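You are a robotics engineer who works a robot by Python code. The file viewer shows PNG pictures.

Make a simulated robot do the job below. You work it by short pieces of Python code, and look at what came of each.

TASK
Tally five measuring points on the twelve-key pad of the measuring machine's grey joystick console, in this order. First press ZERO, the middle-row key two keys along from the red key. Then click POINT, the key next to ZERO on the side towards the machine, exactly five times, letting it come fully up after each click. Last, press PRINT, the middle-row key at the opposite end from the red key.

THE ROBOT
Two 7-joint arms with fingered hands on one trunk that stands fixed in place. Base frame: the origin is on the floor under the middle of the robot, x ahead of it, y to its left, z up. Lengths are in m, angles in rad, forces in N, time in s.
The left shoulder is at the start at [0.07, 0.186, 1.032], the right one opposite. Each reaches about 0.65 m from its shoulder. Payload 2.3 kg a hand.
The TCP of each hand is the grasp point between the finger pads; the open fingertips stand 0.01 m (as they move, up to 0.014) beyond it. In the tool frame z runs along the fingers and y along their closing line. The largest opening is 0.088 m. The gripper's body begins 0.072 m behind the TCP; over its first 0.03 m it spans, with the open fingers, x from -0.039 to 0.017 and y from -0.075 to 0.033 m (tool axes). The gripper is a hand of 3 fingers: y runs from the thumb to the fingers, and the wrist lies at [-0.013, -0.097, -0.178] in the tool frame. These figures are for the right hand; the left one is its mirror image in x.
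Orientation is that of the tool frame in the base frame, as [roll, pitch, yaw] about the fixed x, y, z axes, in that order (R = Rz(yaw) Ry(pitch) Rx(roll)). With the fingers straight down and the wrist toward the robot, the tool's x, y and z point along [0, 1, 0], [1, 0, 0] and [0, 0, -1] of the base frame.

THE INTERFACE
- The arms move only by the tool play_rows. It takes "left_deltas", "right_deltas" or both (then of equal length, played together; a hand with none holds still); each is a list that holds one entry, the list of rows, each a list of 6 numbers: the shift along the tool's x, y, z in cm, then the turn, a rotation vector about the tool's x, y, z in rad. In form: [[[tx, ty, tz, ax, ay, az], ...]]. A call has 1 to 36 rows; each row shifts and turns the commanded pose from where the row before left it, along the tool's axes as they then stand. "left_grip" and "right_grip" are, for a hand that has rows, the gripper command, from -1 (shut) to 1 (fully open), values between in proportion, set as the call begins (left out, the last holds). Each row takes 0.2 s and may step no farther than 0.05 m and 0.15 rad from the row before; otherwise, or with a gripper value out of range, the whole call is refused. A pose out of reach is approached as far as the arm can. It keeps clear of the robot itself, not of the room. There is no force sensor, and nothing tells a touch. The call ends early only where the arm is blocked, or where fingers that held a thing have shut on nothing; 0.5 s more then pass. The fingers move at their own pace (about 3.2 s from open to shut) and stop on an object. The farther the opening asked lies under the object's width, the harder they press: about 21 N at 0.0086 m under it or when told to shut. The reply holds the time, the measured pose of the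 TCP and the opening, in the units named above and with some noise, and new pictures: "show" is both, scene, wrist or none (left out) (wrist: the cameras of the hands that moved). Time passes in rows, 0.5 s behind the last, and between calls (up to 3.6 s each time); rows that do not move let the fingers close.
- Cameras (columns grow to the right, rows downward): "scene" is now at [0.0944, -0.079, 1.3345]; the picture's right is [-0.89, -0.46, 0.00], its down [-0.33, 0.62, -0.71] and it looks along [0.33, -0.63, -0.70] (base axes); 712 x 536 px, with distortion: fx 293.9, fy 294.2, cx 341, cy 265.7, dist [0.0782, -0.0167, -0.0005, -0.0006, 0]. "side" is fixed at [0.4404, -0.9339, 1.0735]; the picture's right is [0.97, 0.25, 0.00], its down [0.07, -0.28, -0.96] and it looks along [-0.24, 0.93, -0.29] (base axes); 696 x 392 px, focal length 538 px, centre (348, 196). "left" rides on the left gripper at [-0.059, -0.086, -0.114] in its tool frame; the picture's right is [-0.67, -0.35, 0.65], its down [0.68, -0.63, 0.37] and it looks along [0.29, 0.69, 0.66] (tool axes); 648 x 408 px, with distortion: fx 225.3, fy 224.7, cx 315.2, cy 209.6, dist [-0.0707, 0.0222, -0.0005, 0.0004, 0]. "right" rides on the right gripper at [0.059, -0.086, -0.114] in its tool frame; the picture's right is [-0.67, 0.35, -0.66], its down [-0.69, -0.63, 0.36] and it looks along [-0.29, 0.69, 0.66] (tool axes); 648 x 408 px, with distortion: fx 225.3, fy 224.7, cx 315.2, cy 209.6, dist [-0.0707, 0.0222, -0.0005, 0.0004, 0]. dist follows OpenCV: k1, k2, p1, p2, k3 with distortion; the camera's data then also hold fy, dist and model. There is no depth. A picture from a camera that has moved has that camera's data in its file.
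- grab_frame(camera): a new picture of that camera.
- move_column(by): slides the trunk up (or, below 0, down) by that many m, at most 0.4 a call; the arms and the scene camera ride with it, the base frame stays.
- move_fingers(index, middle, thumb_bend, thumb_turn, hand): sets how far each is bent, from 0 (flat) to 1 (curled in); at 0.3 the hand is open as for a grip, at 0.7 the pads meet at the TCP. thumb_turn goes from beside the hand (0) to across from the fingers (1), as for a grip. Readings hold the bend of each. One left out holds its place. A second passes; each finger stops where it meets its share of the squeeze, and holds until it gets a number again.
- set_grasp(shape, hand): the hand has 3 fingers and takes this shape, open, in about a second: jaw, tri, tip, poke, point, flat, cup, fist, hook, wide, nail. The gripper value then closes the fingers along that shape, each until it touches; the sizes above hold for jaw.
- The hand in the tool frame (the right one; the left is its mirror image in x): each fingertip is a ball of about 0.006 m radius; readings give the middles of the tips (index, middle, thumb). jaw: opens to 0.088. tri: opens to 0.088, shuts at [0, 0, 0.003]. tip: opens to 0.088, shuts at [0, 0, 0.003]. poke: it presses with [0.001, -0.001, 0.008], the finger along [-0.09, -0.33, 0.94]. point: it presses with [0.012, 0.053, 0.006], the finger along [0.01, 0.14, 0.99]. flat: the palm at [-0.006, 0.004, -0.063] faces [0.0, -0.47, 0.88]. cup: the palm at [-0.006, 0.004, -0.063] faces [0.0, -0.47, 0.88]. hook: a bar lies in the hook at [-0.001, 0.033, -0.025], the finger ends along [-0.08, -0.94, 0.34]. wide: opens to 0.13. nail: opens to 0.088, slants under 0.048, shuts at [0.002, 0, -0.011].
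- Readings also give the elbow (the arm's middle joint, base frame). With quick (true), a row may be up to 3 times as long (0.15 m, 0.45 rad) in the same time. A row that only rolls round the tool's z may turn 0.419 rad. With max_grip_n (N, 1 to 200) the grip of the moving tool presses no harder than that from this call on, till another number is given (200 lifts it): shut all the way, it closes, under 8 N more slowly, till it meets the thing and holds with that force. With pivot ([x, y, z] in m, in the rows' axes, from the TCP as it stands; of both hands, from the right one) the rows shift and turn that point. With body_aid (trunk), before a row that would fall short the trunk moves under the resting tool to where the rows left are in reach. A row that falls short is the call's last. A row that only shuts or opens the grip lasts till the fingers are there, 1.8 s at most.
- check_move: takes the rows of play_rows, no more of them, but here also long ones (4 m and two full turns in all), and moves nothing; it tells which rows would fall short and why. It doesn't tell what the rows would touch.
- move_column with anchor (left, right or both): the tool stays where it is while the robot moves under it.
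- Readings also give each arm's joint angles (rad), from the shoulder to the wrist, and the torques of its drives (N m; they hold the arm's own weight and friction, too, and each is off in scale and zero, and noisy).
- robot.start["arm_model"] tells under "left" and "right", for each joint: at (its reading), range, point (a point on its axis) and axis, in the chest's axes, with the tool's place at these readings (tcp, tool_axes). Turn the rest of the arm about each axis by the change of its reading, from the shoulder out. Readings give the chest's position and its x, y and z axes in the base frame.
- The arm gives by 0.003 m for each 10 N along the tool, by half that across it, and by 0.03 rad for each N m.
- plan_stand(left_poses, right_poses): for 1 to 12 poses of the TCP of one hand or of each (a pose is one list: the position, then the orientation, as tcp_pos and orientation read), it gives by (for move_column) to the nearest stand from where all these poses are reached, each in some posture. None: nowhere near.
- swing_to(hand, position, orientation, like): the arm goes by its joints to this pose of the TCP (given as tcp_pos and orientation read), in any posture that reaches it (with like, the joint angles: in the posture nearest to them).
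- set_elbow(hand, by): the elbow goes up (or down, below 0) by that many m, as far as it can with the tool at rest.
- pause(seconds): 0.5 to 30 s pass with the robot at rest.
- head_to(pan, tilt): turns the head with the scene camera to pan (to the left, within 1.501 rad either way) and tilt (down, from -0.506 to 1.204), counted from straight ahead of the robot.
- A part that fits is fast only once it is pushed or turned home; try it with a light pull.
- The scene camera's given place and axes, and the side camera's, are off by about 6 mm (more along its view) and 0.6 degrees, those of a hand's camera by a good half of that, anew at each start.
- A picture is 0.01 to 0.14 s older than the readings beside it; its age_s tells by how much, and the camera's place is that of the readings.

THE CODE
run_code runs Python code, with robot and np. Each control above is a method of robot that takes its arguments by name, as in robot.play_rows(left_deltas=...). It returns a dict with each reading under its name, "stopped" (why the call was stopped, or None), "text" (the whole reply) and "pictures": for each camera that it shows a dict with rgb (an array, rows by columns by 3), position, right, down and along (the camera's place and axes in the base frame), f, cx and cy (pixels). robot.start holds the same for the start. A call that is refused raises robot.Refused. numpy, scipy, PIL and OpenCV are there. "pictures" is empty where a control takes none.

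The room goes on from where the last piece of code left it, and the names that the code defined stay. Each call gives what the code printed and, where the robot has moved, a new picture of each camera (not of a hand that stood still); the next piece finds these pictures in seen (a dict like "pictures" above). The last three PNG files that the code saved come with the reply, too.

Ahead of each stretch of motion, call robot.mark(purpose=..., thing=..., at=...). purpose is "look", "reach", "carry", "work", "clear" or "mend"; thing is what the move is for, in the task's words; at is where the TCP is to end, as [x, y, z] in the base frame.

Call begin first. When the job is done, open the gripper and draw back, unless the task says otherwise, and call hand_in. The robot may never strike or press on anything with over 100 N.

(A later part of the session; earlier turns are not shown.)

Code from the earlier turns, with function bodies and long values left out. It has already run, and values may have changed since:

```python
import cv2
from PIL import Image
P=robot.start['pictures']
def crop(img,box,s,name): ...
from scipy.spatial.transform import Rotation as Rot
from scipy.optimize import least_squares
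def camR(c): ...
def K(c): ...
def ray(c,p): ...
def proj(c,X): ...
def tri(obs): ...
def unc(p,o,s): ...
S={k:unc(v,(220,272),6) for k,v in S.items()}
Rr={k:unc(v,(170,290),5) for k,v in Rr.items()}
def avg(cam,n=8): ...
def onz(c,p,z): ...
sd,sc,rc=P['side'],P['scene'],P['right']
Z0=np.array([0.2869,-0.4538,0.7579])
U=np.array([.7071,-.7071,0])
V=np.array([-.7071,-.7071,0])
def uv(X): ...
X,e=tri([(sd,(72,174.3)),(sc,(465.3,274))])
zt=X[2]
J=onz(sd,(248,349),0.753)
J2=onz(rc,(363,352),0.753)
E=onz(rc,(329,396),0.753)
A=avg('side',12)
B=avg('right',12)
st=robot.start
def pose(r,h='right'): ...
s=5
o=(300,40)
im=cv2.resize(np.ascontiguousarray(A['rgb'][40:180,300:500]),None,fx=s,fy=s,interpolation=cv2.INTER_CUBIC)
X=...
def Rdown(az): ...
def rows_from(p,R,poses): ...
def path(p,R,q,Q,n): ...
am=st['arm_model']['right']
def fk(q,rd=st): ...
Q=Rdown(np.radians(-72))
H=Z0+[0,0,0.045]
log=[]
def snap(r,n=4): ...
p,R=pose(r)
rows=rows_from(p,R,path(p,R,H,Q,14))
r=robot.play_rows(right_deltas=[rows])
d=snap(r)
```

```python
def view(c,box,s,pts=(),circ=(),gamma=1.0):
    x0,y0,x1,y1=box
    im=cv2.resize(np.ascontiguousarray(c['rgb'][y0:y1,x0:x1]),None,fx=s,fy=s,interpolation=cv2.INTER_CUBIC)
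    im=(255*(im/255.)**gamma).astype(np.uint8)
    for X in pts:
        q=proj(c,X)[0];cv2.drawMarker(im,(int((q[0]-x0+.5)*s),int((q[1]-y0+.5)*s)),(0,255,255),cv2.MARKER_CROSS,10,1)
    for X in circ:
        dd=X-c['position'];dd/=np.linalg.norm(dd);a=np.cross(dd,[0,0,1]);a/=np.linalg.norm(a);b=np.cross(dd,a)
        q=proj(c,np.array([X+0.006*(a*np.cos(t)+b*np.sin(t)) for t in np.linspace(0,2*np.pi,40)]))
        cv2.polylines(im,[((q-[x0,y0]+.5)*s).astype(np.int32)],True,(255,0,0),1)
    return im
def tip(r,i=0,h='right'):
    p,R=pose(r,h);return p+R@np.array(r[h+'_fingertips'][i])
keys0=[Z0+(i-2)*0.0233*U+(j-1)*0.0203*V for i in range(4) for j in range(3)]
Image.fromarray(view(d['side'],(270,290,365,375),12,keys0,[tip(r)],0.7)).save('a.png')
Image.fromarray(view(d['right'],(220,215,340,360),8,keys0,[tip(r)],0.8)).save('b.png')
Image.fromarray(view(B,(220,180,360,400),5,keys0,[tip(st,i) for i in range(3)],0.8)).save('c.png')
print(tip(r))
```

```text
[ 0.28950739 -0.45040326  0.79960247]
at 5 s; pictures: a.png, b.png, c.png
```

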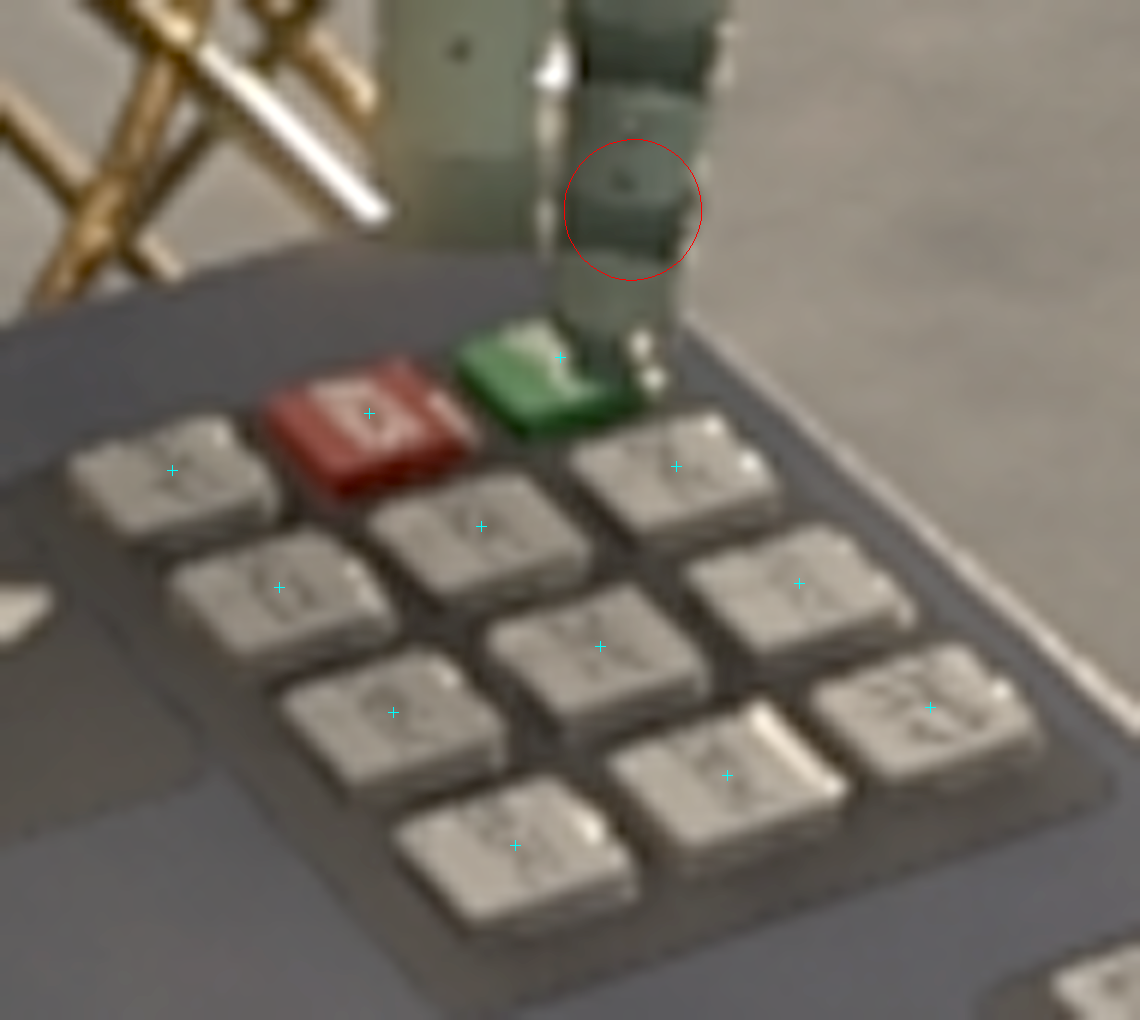

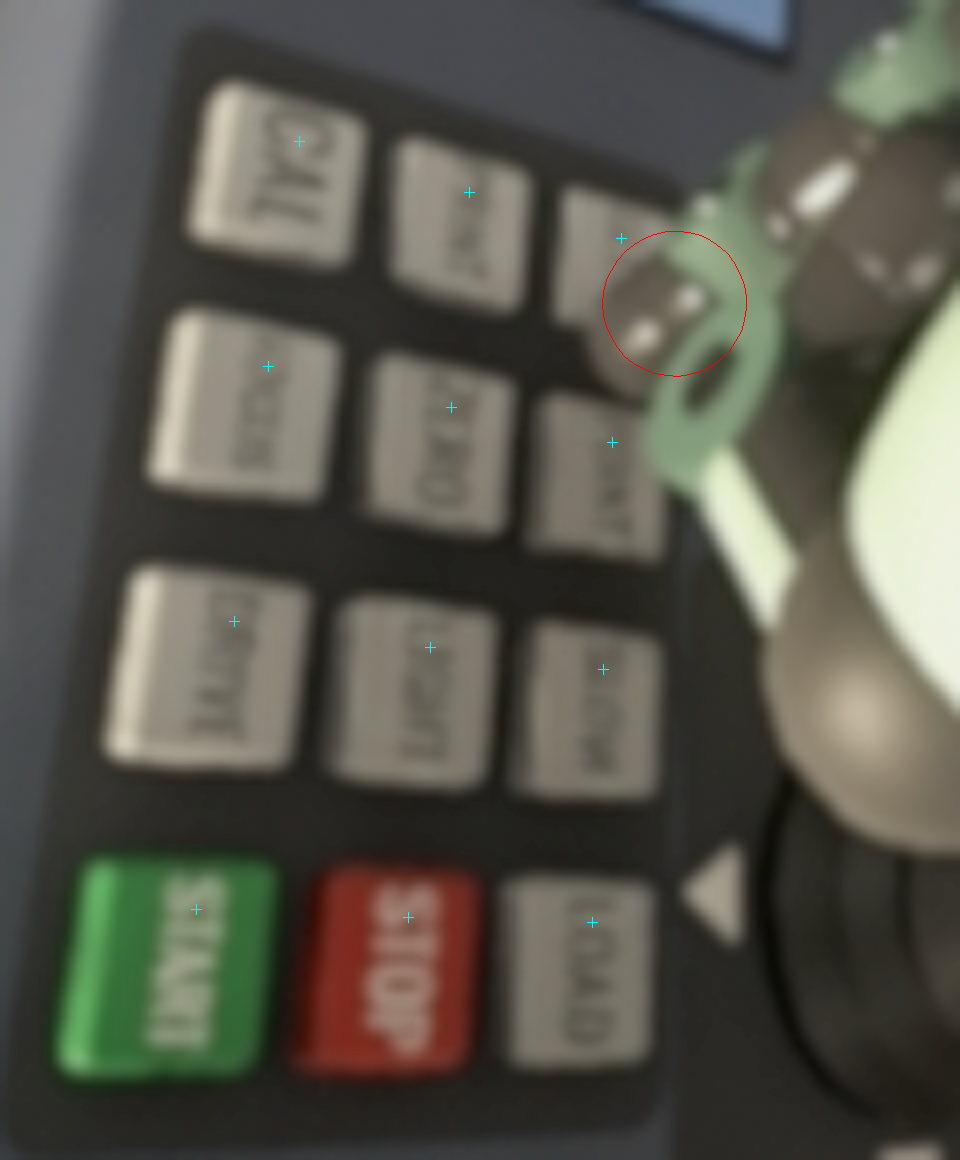

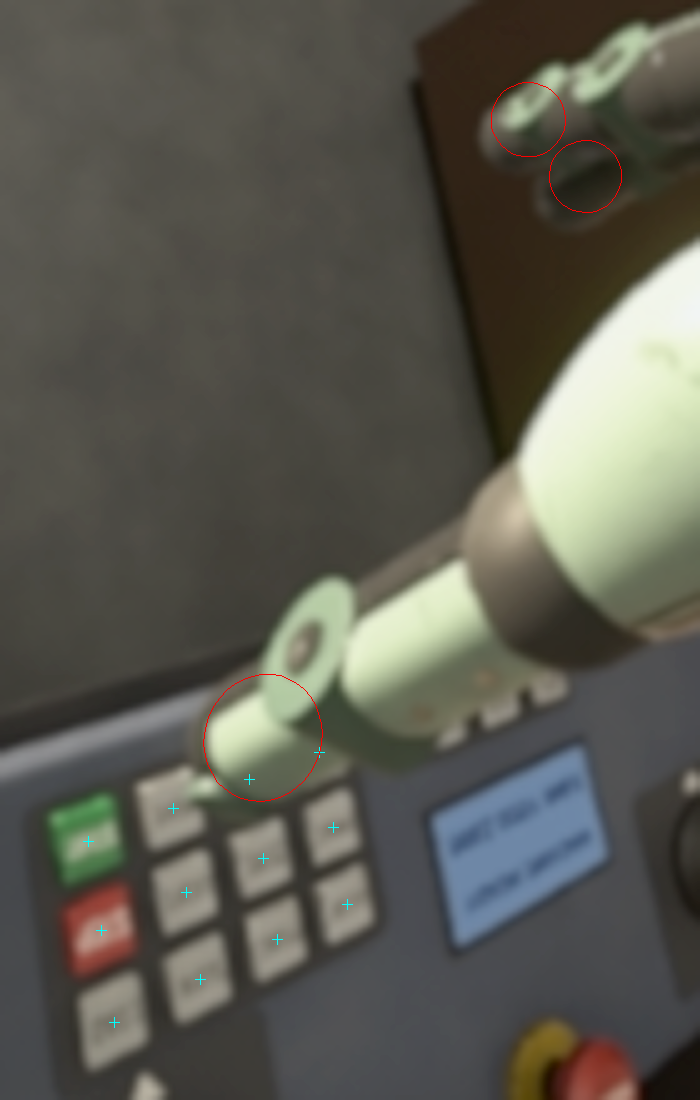

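```python
R2={(3,0):(290,168),(3,1):(467,222),(2,0):(260,402),(2,1):(447,440),(2,2):(608,475),(1,0):(226,666),(1,1):(427,690),(1,2):(600,708),(0,0):(188,962),(0,1):(404,966),(0,2):(590,971)}
R2={k:unc(v,(220,215),8) for k,v in R2.items()}
d1=d;r1=r
def adj(c,x):
    c=dict(c);Rm=camR(c);c['position']=c['position']+Rm.T@x[:3];Rm=Rot.from_rotvec(x[3:6]).as_matrix()@Rm
    c['right'],c['down'],c['along']=Rm;return c
def key(x,k):
    a=x[3];u=np.array([np.cos(a),np.sin(a),0]);v=np.array([np.sin(a),-np.cos(a),0])
    return x[:3]+(k[0]-2)*x[4]*u+(k[1]-1)*x[5]*v
tipobs=[('h',d1['right'],tip(r1),unc((658,328),(220,215),8),0.7),
 ('h',B,tip(st,0),unc((515,133),(220,180),5),0.7),('h',B,tip(st,1),unc((573,192),(220,180),5),0.7),('h',B,tip(st,2),unc((252,755),(220,180),5),2),
 ('s',A,tip(r1),unc((613,322),(270,290),12),0.7),
 ('s',A,tip(st,2),unc((108,550),(300,40),5),1),('s',A,tip(st,1),unc((531,590),(300,40),5),1),
 ('s',A,tip(st,2,'left'),unc((545,256),(300,40),5),1),('s',A,tip(st,0,'left'),unc((858,265),(300,40),5),1)]
def res(x):
    o=[];xs,xh=x[6:12],x[12:18]
    for c,ob,sg in [(adj(A,xs),S,.4),(adj(adj(B,xh),x[18:24]),Rr,.4),(adj(d1['right'],xh),R2,.4)]:
        o+=list(((proj(c,np.array([key(x,k) for k in ob]))-np.array(list(ob.values())))/sg).ravel())
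    for w,c,X,pp,sg in tipobs: o+=list((proj(adj(c,xs if w=='s' else xh),X)[0]-pp)/sg)
    o+=list(xs/[.006,.006,.01,.01,.01,.01])+list(xh/[.0035,.0035,.005,.006,.006,.006])+list(x[18:24]/[.0004,.0004,.0004,.001,.001,.001])
    return np.array(o)
x0=np.r_[Z0,-np.pi/4,.0233,.0203,np.zeros(18)]
sol=least_squares(res,x0,x_scale=1e-3);x=sol.x
sdv=np.sqrt(np.diag(np.linalg.inv(sol.jac.T@sol.jac)))
np.set_printoptions(suppress=True,precision=4,linewidth=150)
print(x[:6],sdv[:6]);print(x[6:12],x[12:18]);print(sol.fun.round(1))
KZ,KP,KR=key(x,(2,1)),key(x,(2,2)),key(x,(3,1));print(KZ,KP,KR,tip(r1))
xs,xh=x[6:12],x[12:18]
# panel height from the arrow marks
for a,b in [((303,594),(519,707)),((217,710),(615,850))]:
    print(tri([(adj(A,xs),unc(a,(220,242),6)),(adj(d1['right'],xh),unc(b,(180,150),4))]))
for pp in [(487,630),(632,585),(706,662),(562,712)]:
    Y=onz(adj(A,xs),unc(pp,(270,290),12),KZ[2])-KZ;print(Y@U,Y@V)
```

```text
[ 0.287  -0.4485  0.7661 -0.7854  0.0229  0.0199] [0.0003 0.0005 0.0006 0.0039 0.0001 0.0001]
[-0.0002 -0.0081  0.0082  0.0005 -0.0015  0.0041] [ 0.002  -0.0022 -0.0026 -0.0028  0.0007 -0.0026]
[ 0.2 -0.6  0.4 -0.5  0.6  0.4 -0.5  1.3 -0.3  0.5 -0.2 -0.3 -0.   0.6  0.2 -0.3  0.1 -0.7  0.1  0.2 -0.7 -0.2  0.4 -0.   0.1  0.8  0.3  0.2 -0.3
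  0.1 -0.  -0.6 -0.2 -0.1 -0.1 -0.1  0.  -0.2 -0.3  0.4 -0.  -0.4  0.5  0.6 -0.5 -0.5 -0.1 -0.1 -0.1  0.3  1.1 -0.1 -0.3 -0.4 -0.3 -0.4  0.6  0.2
 -0.5  0.4 -0.2  0.4  0.6 -0.5 -0.5 -0.1  0.3  0.8 -0.1 -0.2 -0.1 -0.8  0.2 -0.4 -0.7 -0.9 -0.7 -0.5 -0.4 -0.2  0.5  1.  -0.  -1.3  0.8  0.  -0.1
  0.4  0.6 -0.6 -0.5 -0.5  0.1 -0.4 -0.4 -0.1  0.1 -0.1  0.3 -0.2]
[ 0.287  -0.4485  0.7661] [ 0.2729 -0.4626  0.7661] [ 0.3032 -0.4647  0.7661] [ 0.2895 -0.4504  0.7996]
(array([ 0.2316, -0.4488,  0.7607]), [np.float64(0.0001380134978289512), np.float64(0.0001380134978290532)])
(array([ 0.2029, -0.4524,  0.7464]), [np.float64(0.0157630819825146), np.float64(0.015763081982514623)])
-0.007052905220760146 0.007246219973946994
-0.007058899697769579 -0.007227176431955091
0.007158453761494454 -0.006957420673471979
0.007719535080682296 0.007500906676357865
at 5 s; pictures: none, as the robot has not moved
```

```python
def tcp_for(Kp,h,r): return Kp+[0,0,0.006+h]-Q@np.array(r1['right_fingertips'][0])
p,R=pose(r)
T=tcp_for(KZ,0.005,r)
robot.mark(purpose='reach',thing='ZERO key',at=[float(a) for a in T])
r=robot.play_rows(right_deltas=[rows_from(p,Q,path(p,Q,T,Q,4))])
def rep(r):
    print(r['time_s'],r['stopped'],'tcp',r['right_tcp_pos'],r['right_orientation'],'tip',tip(r),r['right_fingertips'][0],r['right_bend'],'tq',r['right_joint torques'],r['chest position'])
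print(T);rep(r)
d=snap(r);d2=d
def show(d):
    ks=[KZ,KP,KR]
    Image.fromarray(view(adj(d['side'],xs),(275,305,365,375),12,ks,[tip(d['r'])],0.7)).save('a.png')
    Image.fromarray(view(adj(d['right'],xh),(240,130,380,320),6,ks,[tip(d['r'])],0.8)).save('b.png')
show(d)
```

```text
[ 0.2854 -0.4507  0.779 ]
6.7 None tcp [0.2852, -0.453, 0.7793] [3.139, -0.001, 0.313] tip [ 0.2868 -0.4508  0.7774] [0.0022, -0.0016, 0.0019] [0.71, 0.93, 1.0, 1.0] tq [5.86, -0.77, -1.21, -0.58, 0.17, 0.11, -0.03] [0.0042, -0.003, 1.032]
at 7 s; pictures: scene, right, side, a.png, b.png
```

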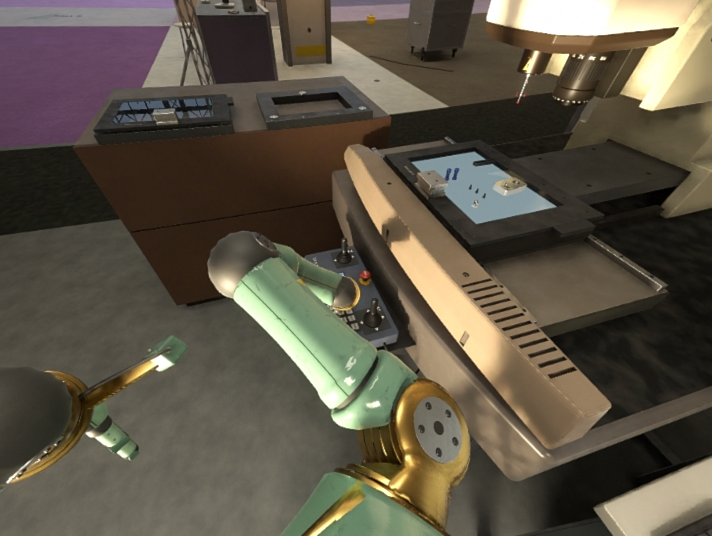

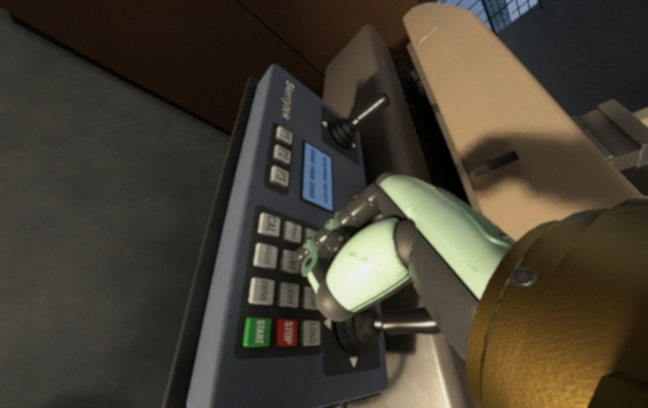

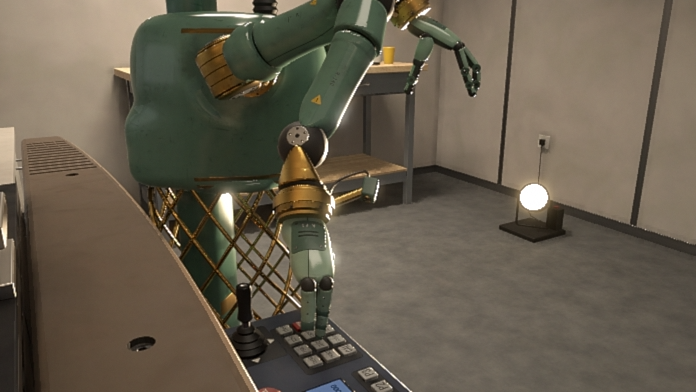

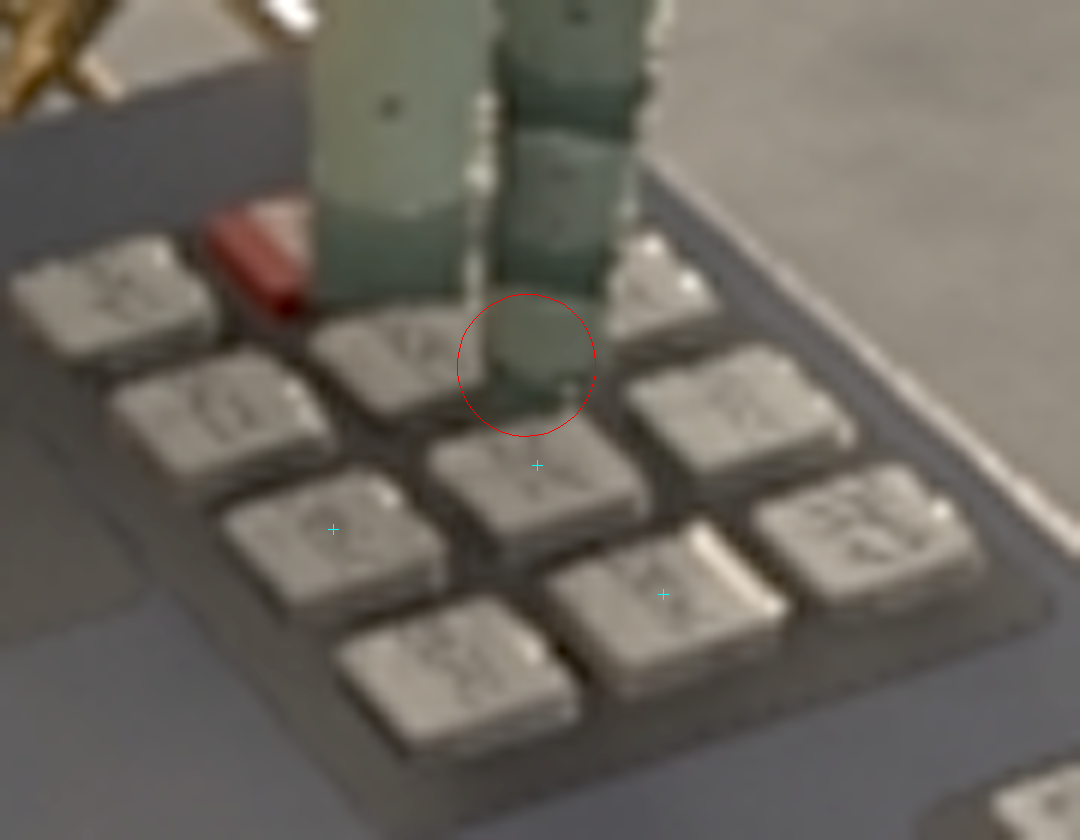

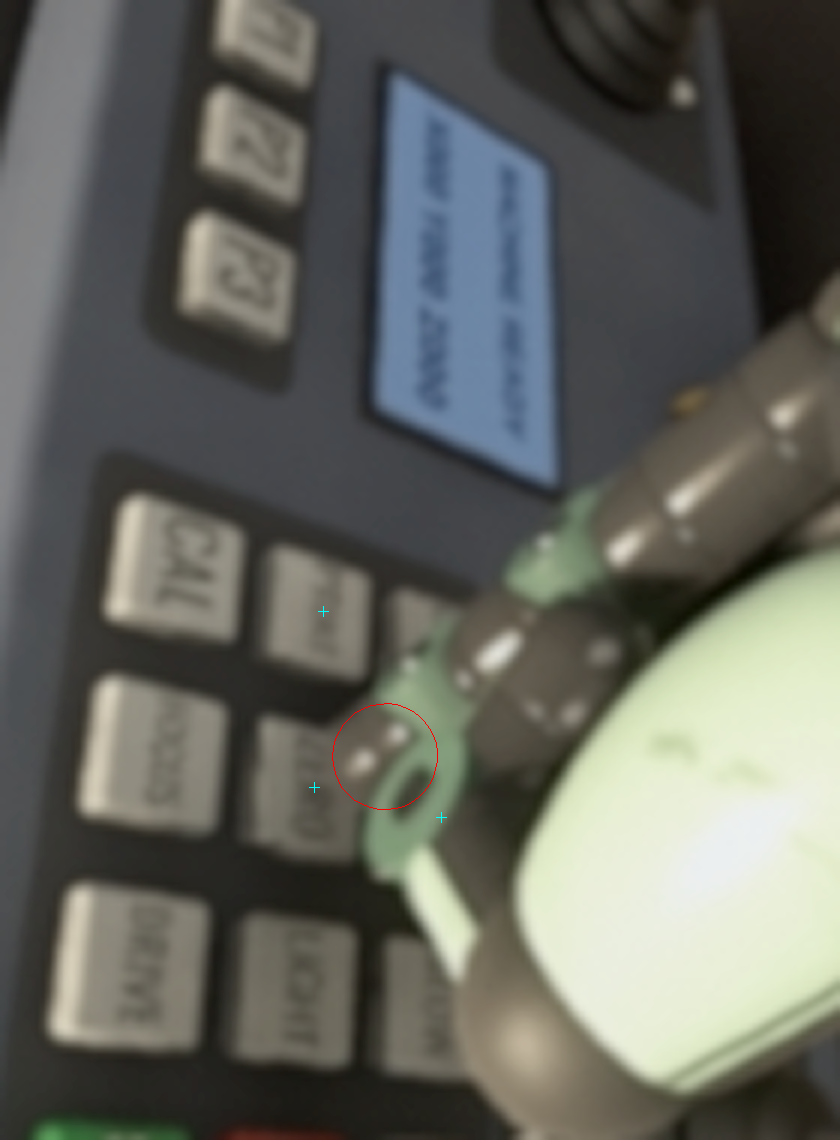

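```python
p0,R0=pose(st)
camoff=R0.T@(B['position']-p0);camrot=camR(B)@R0
def tcp_cam(c):
    R=camR(c).T@camrot;return c['position']-R@camoff,R
print(camoff)
for dd in log: 
    pp,RR=tcp_cam(dd['right']);print(pp,Rot.from_matrix(RR).as_euler('xyz'),dd['r']['right_tcp_pos'],dd['side']['age_s'])
d=snap(r,6);pp,RR=tcp_cam(d['right']);print(pp,Rot.from_matrix(RR).as_euler('xyz'));d2=d
show(d)
```

```text
[ 0.0591 -0.0834 -0.1107]
[ 0.3057 -0.3356  0.9511] [-3.1393 -0.0041  1.5711] [0.3057, -0.3356, 0.9511] 0.034
[ 0.288  -0.4506  0.8033] [ 3.1371 -0.0061  0.3162] [0.2879, -0.4526, 0.8015] 0.048
[ 0.2865 -0.4491  0.7814] [ 3.139  -0.0053  0.3133] [0.2852, -0.453, 0.7793] 0.046
[ 0.2865 -0.4491  0.7814] [ 3.139  -0.0053  0.3133]
at 7 s; pictures: a.png, b.png
```

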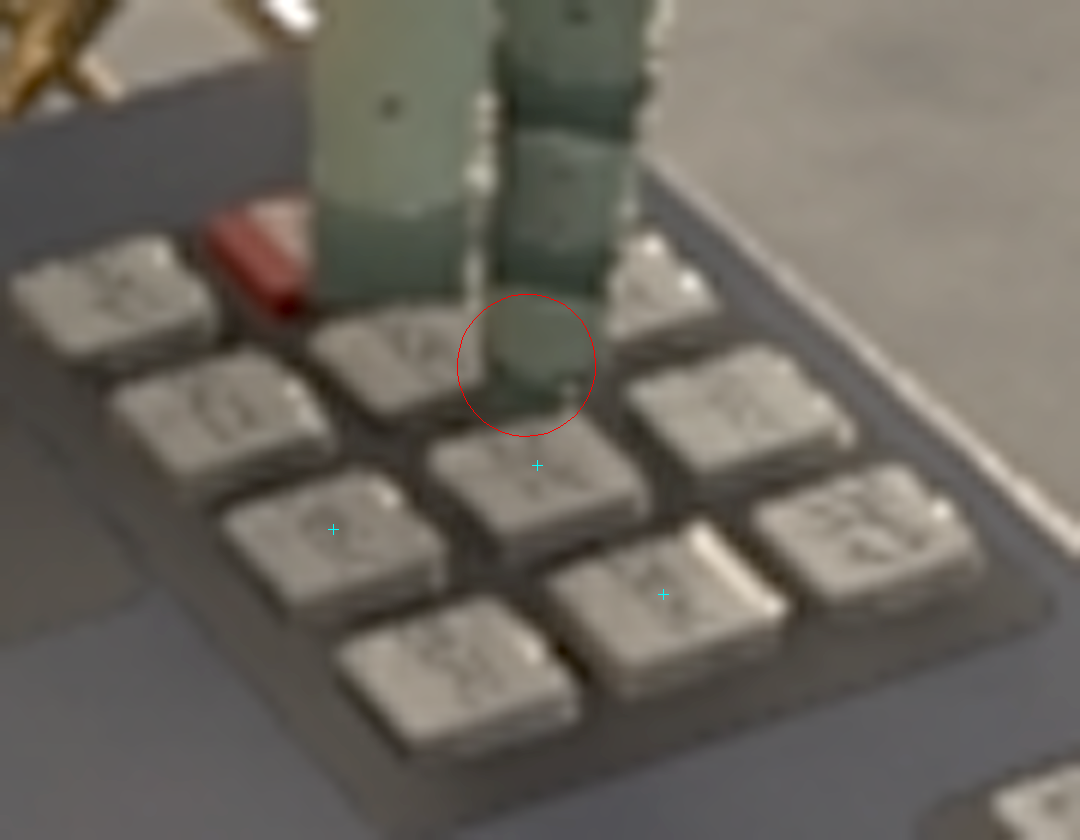

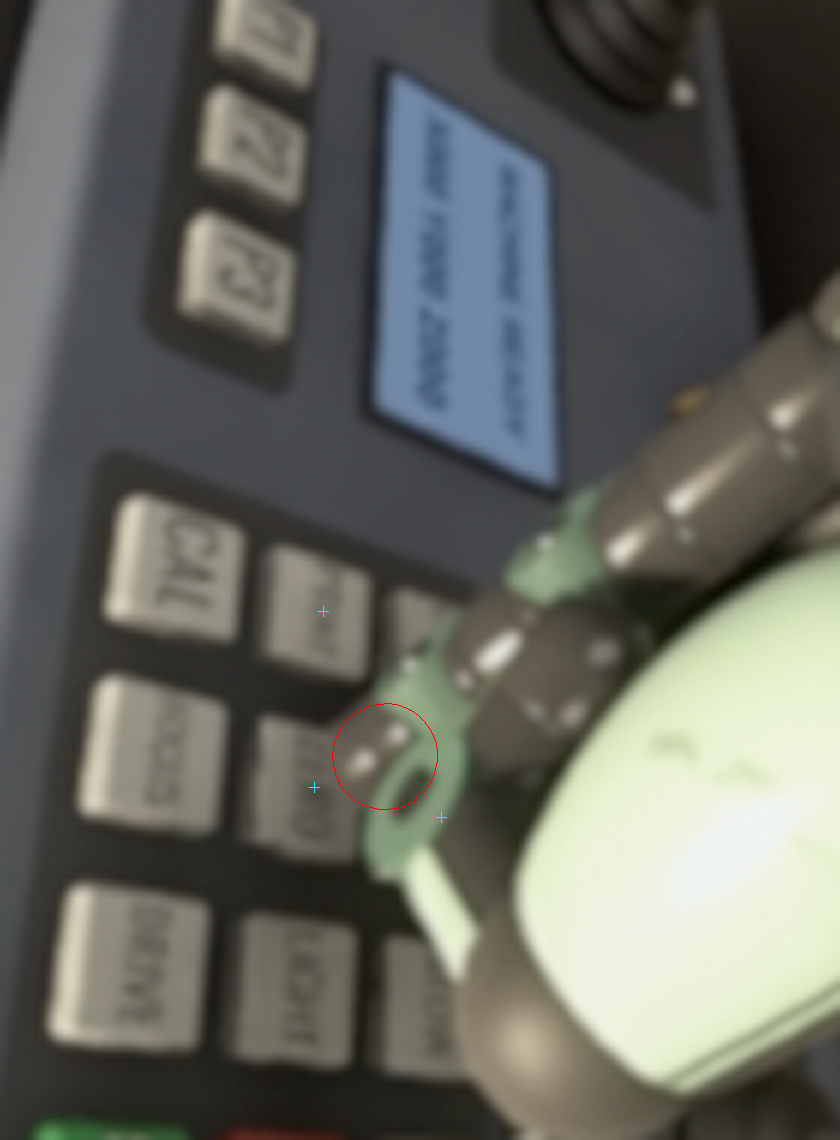

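```python
def stip(d):
    pp,RR=tcp_cam(d['right']);return pp+RR@np.array(d['r']['right_fingertips'][0])
R3={(3,0):(187,567),(3,1):(325,613),(2,0):(165,755),(1,0):(143,968),(1,1):(302,992)}
R3={k:unc(v,(240,130),6) for k,v in R3.items()}
tipobs[0]=('h',d1['right'],stip(d1),unc((658,328),(220,215),8),0.7)
tipobs[4]=('s',A,stip(d1),unc((613,322),(270,290),12),0.7)
tipobs.append(('s',A,stip(d2),unc((541,351),(275,305),12),0.7))
def res2(x):
    return np.r_[res(x),((proj(adj(adj(d2['right'],x[12:18]),x[24:30]),np.array([key(x,k) for k in R3]))-np.array(list(R3.values())))/.4).ravel(),x[24:30]/[.0003,.0003,.0003,.001,.001,.001]]
sol=least_squares(res2,np.r_[x0,np.zeros(6)],x_scale=1e-3);x=sol.x
sdv=np.sqrt(np.diag(np.linalg.inv(sol.jac.T@sol.jac)))
print(x[:6],sdv[:6]);print(x[6:12],x[12:18]);print(sol.fun.round(1))
KZ,KP,KR=key(x,(2,1)),key(x,(2,2)),key(x,(3,1));xs,xh=x[6:12],x[12:18]
print(KZ,KP,KR,stip(d2),stip(d2)-KZ)
def show(d):
    ks=[KZ,KP,KR]
    Image.fromarray(view(adj(d['side'],xs),(275,305,365,375),12,ks,[stip(d)],0.7)).save('a.png')
    Image.fromarray(view(adj(d['right'],xh),(240,130,380,320),6,ks,[stip(d)],0.8)).save('b.png')
show(d2)
```

```text
[ 0.2872 -0.4472  0.768  -0.7844  0.0227  0.0197] [0.0003 0.0004 0.0005 0.0038 0.0001 0.0001]
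[-0.0003 -0.009   0.0136  0.0005 -0.0023  0.0041] [ 0.0021 -0.0015 -0.003  -0.0062  0.0013 -0.002 ]
[ 0.  -0.5  0.3 -0.4  0.6  0.6 -0.6  1.4 -0.3  0.6 -0.2 -0.2 -0.1  0.5  0.1 -0.3  0.2 -0.6  0.1  0.1 -0.6 -0.2  0.5 -0.1  0.3  0.6  0.5 -0.1 -0.1
 -0.3  0.  -0.7 -0.2 -0.3 -0.2 -0.1 -0.1 -0.2 -0.5  0.6 -0.3 -0.3  0.4  0.4 -0.4 -0.5 -0.2 -0.2 -0.1  0.3  1.3  0.1 -0.6 -0.5 -0.3 -0.3  0.8  0.4
 -0.8  0.6 -0.2  0.7  0.7 -0.  -0.8  0.6  0.2  0.7 -0.2 -0.2 -0.1 -1.2  0.3 -1.1 -1.3 -0.6 -0.5 -0.1 -0.4 -0.3  1.   0.9  0.6 -0.3 -0.1 -1.5  1.4
  0.1 -0.2  0.4  0.6 -0.4 -0.6 -1.   0.2 -0.3 -0.3 -0.5  0.5 -0.6  0.2 -0.3 -0.3  0.3 -1.   0.1  0.6 -0.4  0.6  0.   0.6 -0.8  0.6 -0.9  0.6 -0.5
 -0.2  0.2]
[ 0.2872 -0.4472  0.768 ] [ 0.2733 -0.4611  0.768 ] [ 0.3033 -0.4632  0.768 ] [ 0.2881 -0.4469  0.7795] [0.0009 0.0003 0.0115]
at 7 s; pictures: a.png, b.png
```

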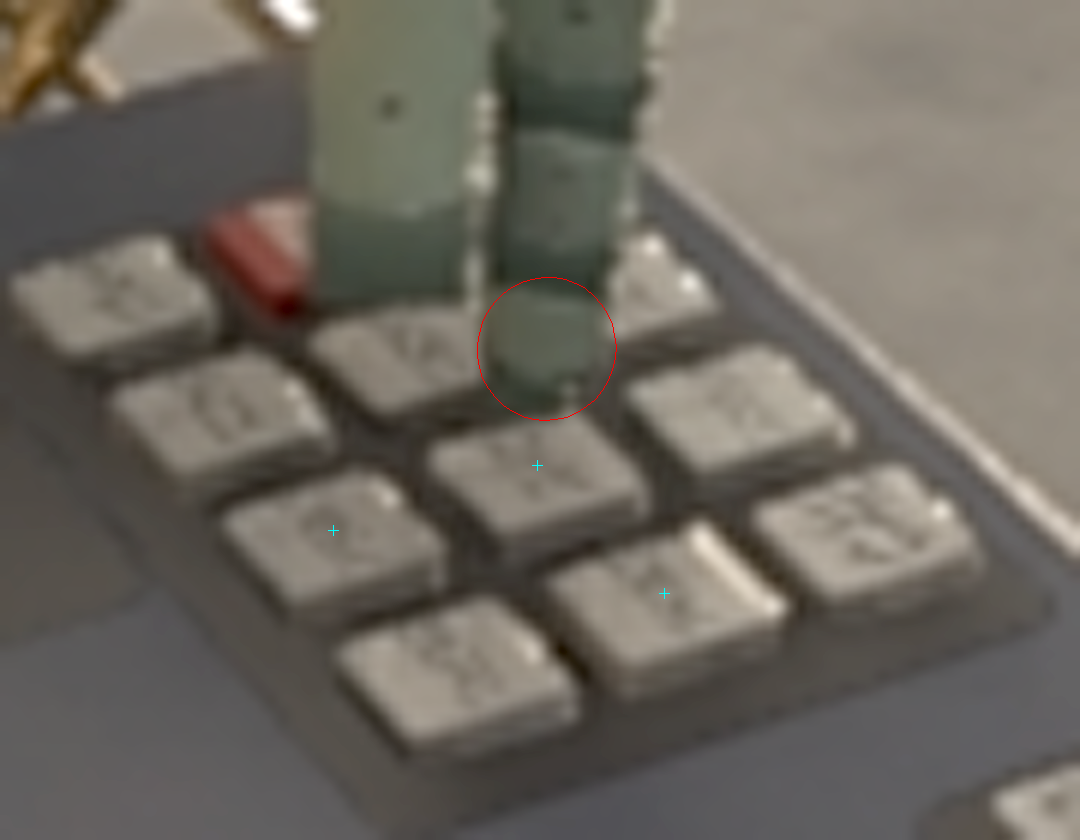

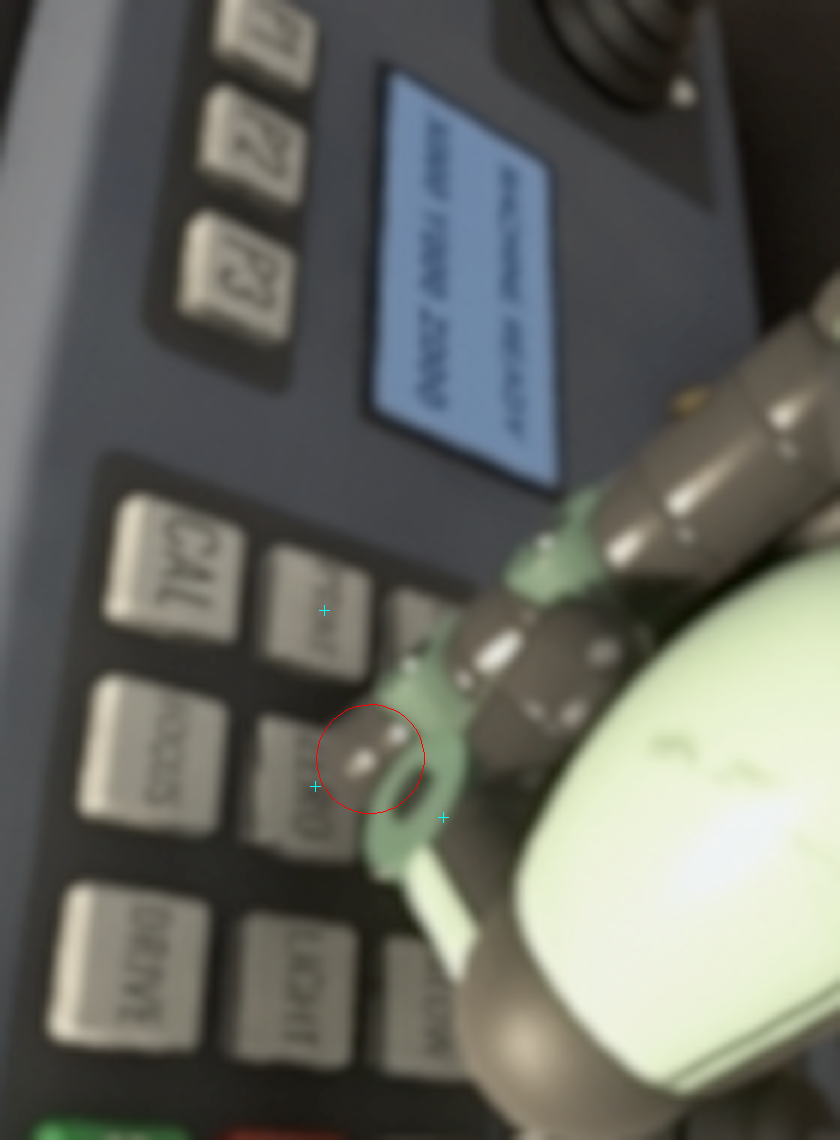

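```python
def mv(ds,**kw):
    rows=[[float(a) for a in np.r_[100*Q.T@np.array(dv,float),0,0,0]] for dv in ds]
    return robot.play_rows(right_deltas=[rows],**kw)
fl=lambda v:[float(a) for a in v]
robot.mark(purpose='work',thing='ZERO key',at=fl(tcp_for(KZ,-0.0045,r)))
r=mv([[-0.0005,0,-0.003],[0,0,-0.003],[0,0,-0.0025],[0,0,-0.0015]])
rep(r);d=snap(r);d3=d;print(stip(d)-KZ);show(d)
```

```text
7.7 None tcp [0.2849, -0.4501, 0.7713] [3.135, -0.005, 0.314] tip [ 0.2865 -0.4479  0.7694] [0.0022, -0.0016, 0.0019] [0.71, 0.93, 1.0, 1.0] tq [5.35, -0.45, -0.16, 0.0, -0.29, -0.04, -0.02] [0.0034, -0.0009, 1.0315]
[-0.0003  0.0001  0.0025]
at 8 s; pictures: scene, right, side, a.png, b.png
```

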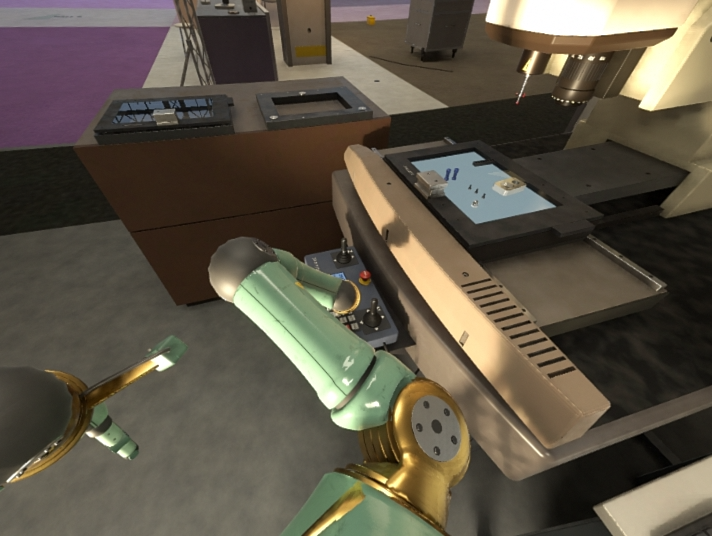

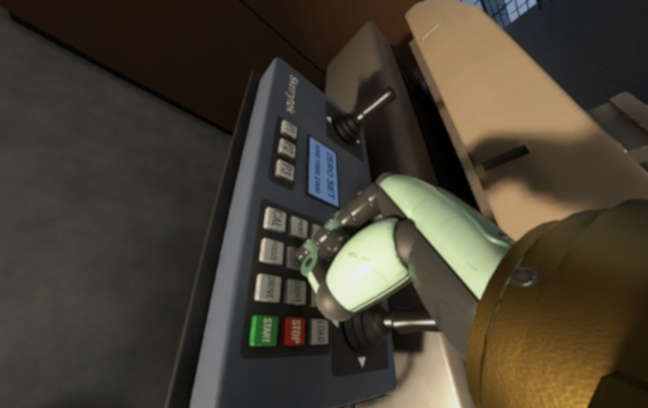

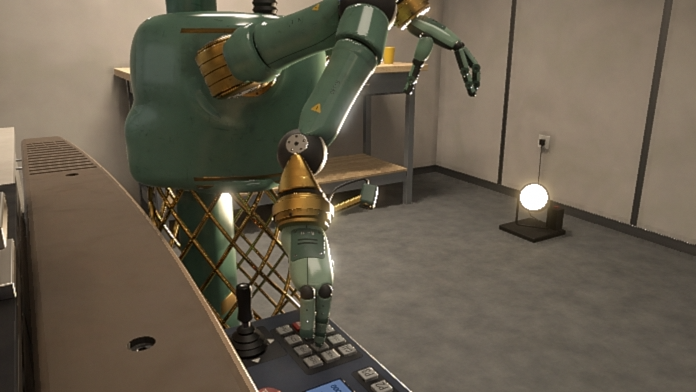

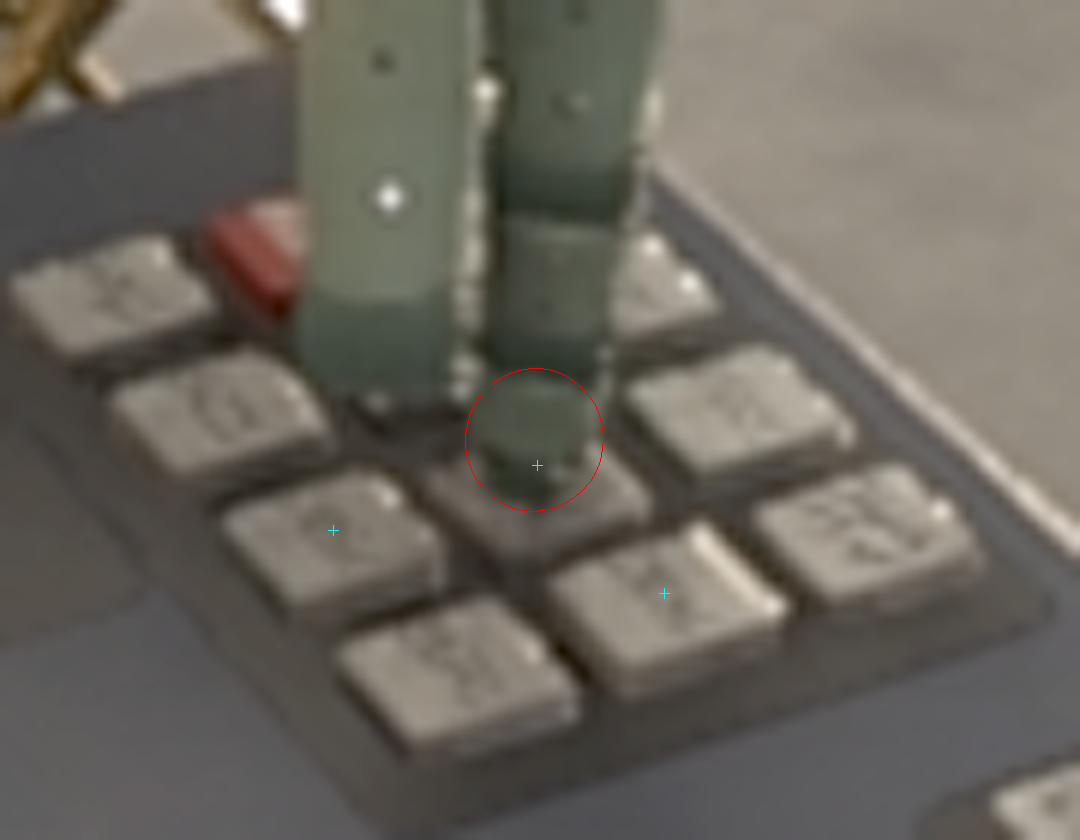

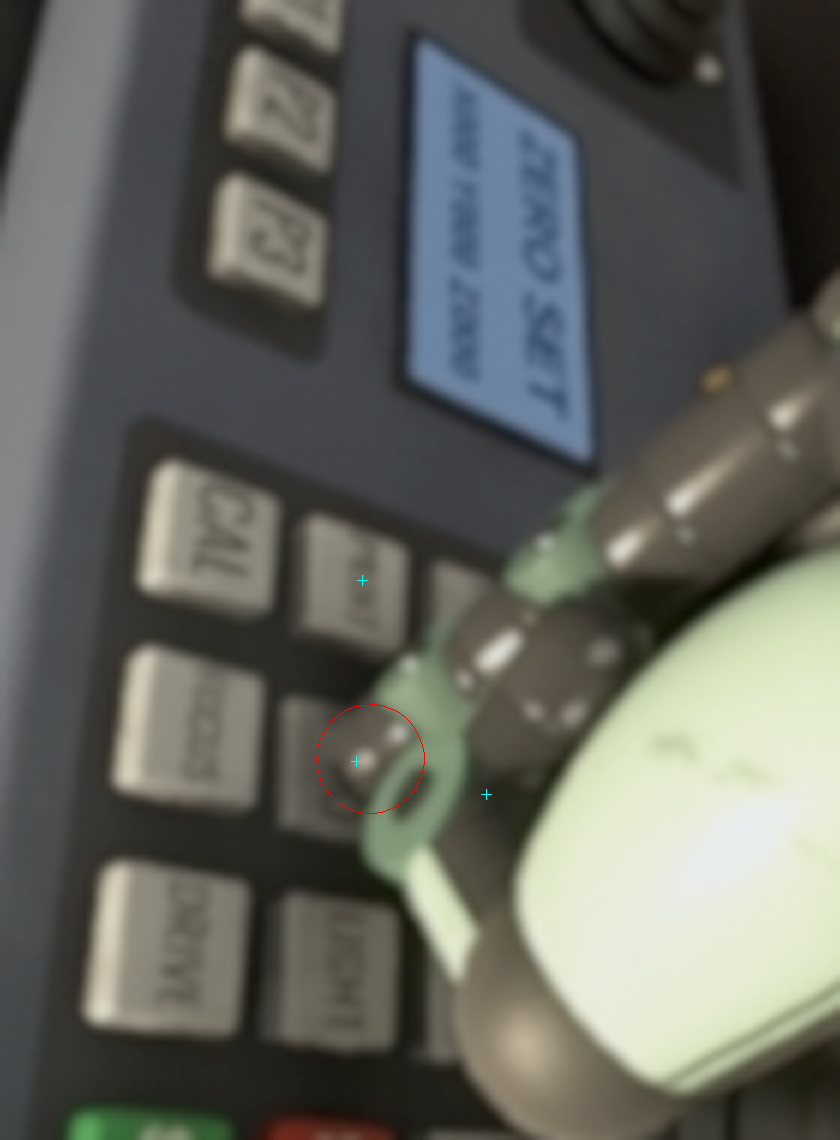

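```python
D=KP-KZ
robot.mark(purpose='reach',thing='POINT key',at=fl(tcp_for(KP,0.0055,r)))
r=mv([[0,0,0.006],[0,0,0.005],0.3*D+[0,0,0.002],0.45*D+[0,0,-0.001],0.25*D+[0,0,-0.002]])
rep(r);d=snap(r);print(stip(d)-KP);show(d)
```

```text
9.0 None tcp [0.2704, -0.4639, 0.7804] [3.138, -0.004, 0.313] tip [ 0.2722 -0.4635  0.7774] [0.0018, 0.0002, 0.003] [0.71, 0.93, 1.0, 1.0] tq [5.44, -0.92, -1.13, -0.47, 0.39, 0.07, -0.01] [0.0037, -0.0026, 1.0316]
[ 0.0008 -0.0012  0.0126]
at 9 s; pictures: scene, right, side, a.png, b.png
```

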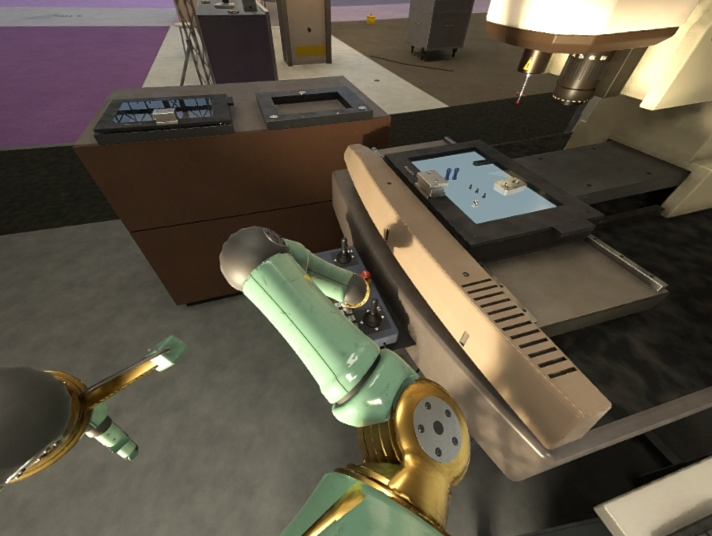

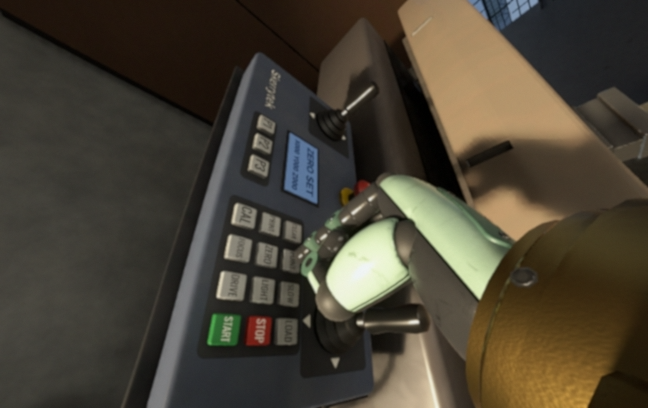

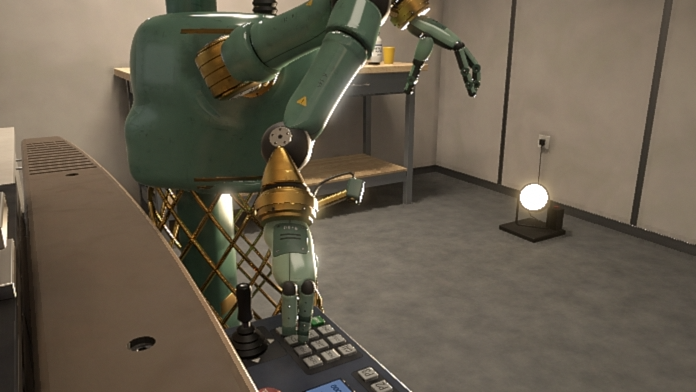

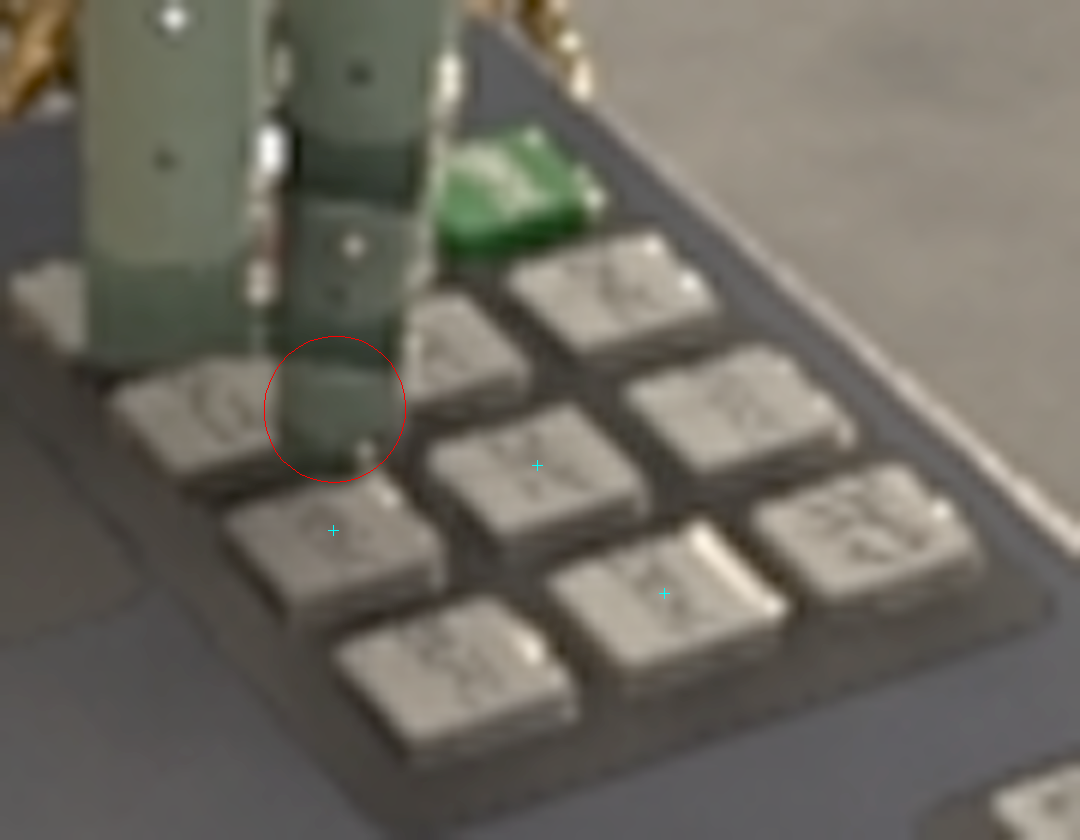

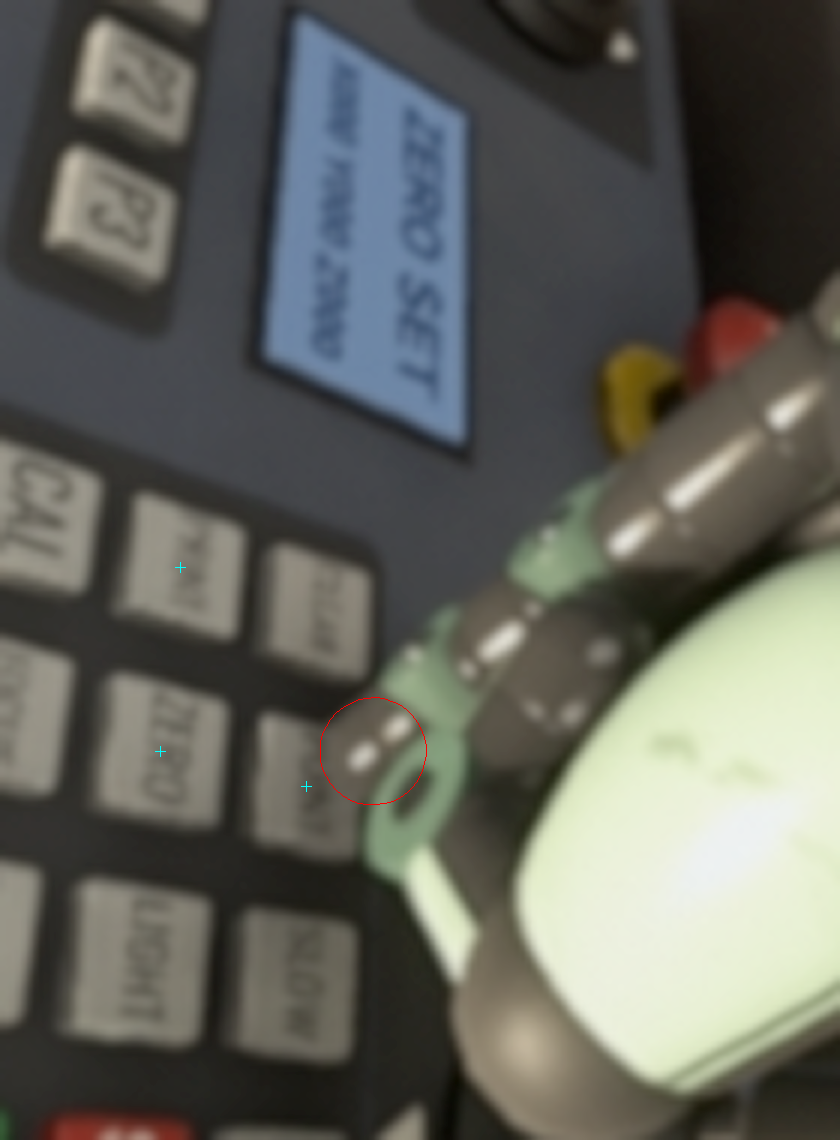

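```python
def click(Kp,d,name,up=0.0105):
    p,_=tcp_cam(d['right']);T=tcp_for(Kp,-0.0045,r)+[-0.0002,0.0005,0];e=T-p
    robot.mark(purpose='work',thing=name,at=fl(T))
    ds=[[e[0]*.6,e[1]*.6,e[2]*.32],[e[0]*.4,e[1]*.4,e[2]*.32],[0,0,e[2]*.24],[0,0,e[2]*.12],[0,0,0],[0,0,up*.4],[0,0,up*.4],[0,0,up*.2]]
    print('e',e);rr=mv(ds);rep(rr);dd=snap(rr);print(stip(dd)-Kp);return rr,dd
def lcd(d):
    c=adj(d['right'],xh);us=np.linspace(0.14,0.05,540);vs=np.linspace(0.056,0.002,324)
    g=np.array([KZ+u*U+v*V+[0,0,-0.005] for v in vs for u in us]);q=proj(c,g).reshape(len(vs),len(us),2).astype(np.float32)
    return cv2.remap(c['rgb'],q[...,0],q[...,1],cv2.INTER_CUBIC)
r,d=click(KP,d,'POINT key');show(d);Image.fromarray(lcd(d)).save('c.png')
```

```text
e [-0.0008 -0.0002 -0.0121]
11.0 None tcp [0.2712, -0.465, 0.7786] [3.138, -0.004, 0.313] tip [ 0.273  -0.4634  0.7766] [0.0022, -0.001, 0.002] [0.71, 0.93, 1.0, 1.0] tq [5.86, -1.41, -1.14, -0.42, 0.22, 0.03, 0.05] [0.0036, -0.0022, 1.0316]
[-0.0002 -0.0009  0.0095]
at 11 s; pictures: scene, side, a.png, b.png, c.png
```

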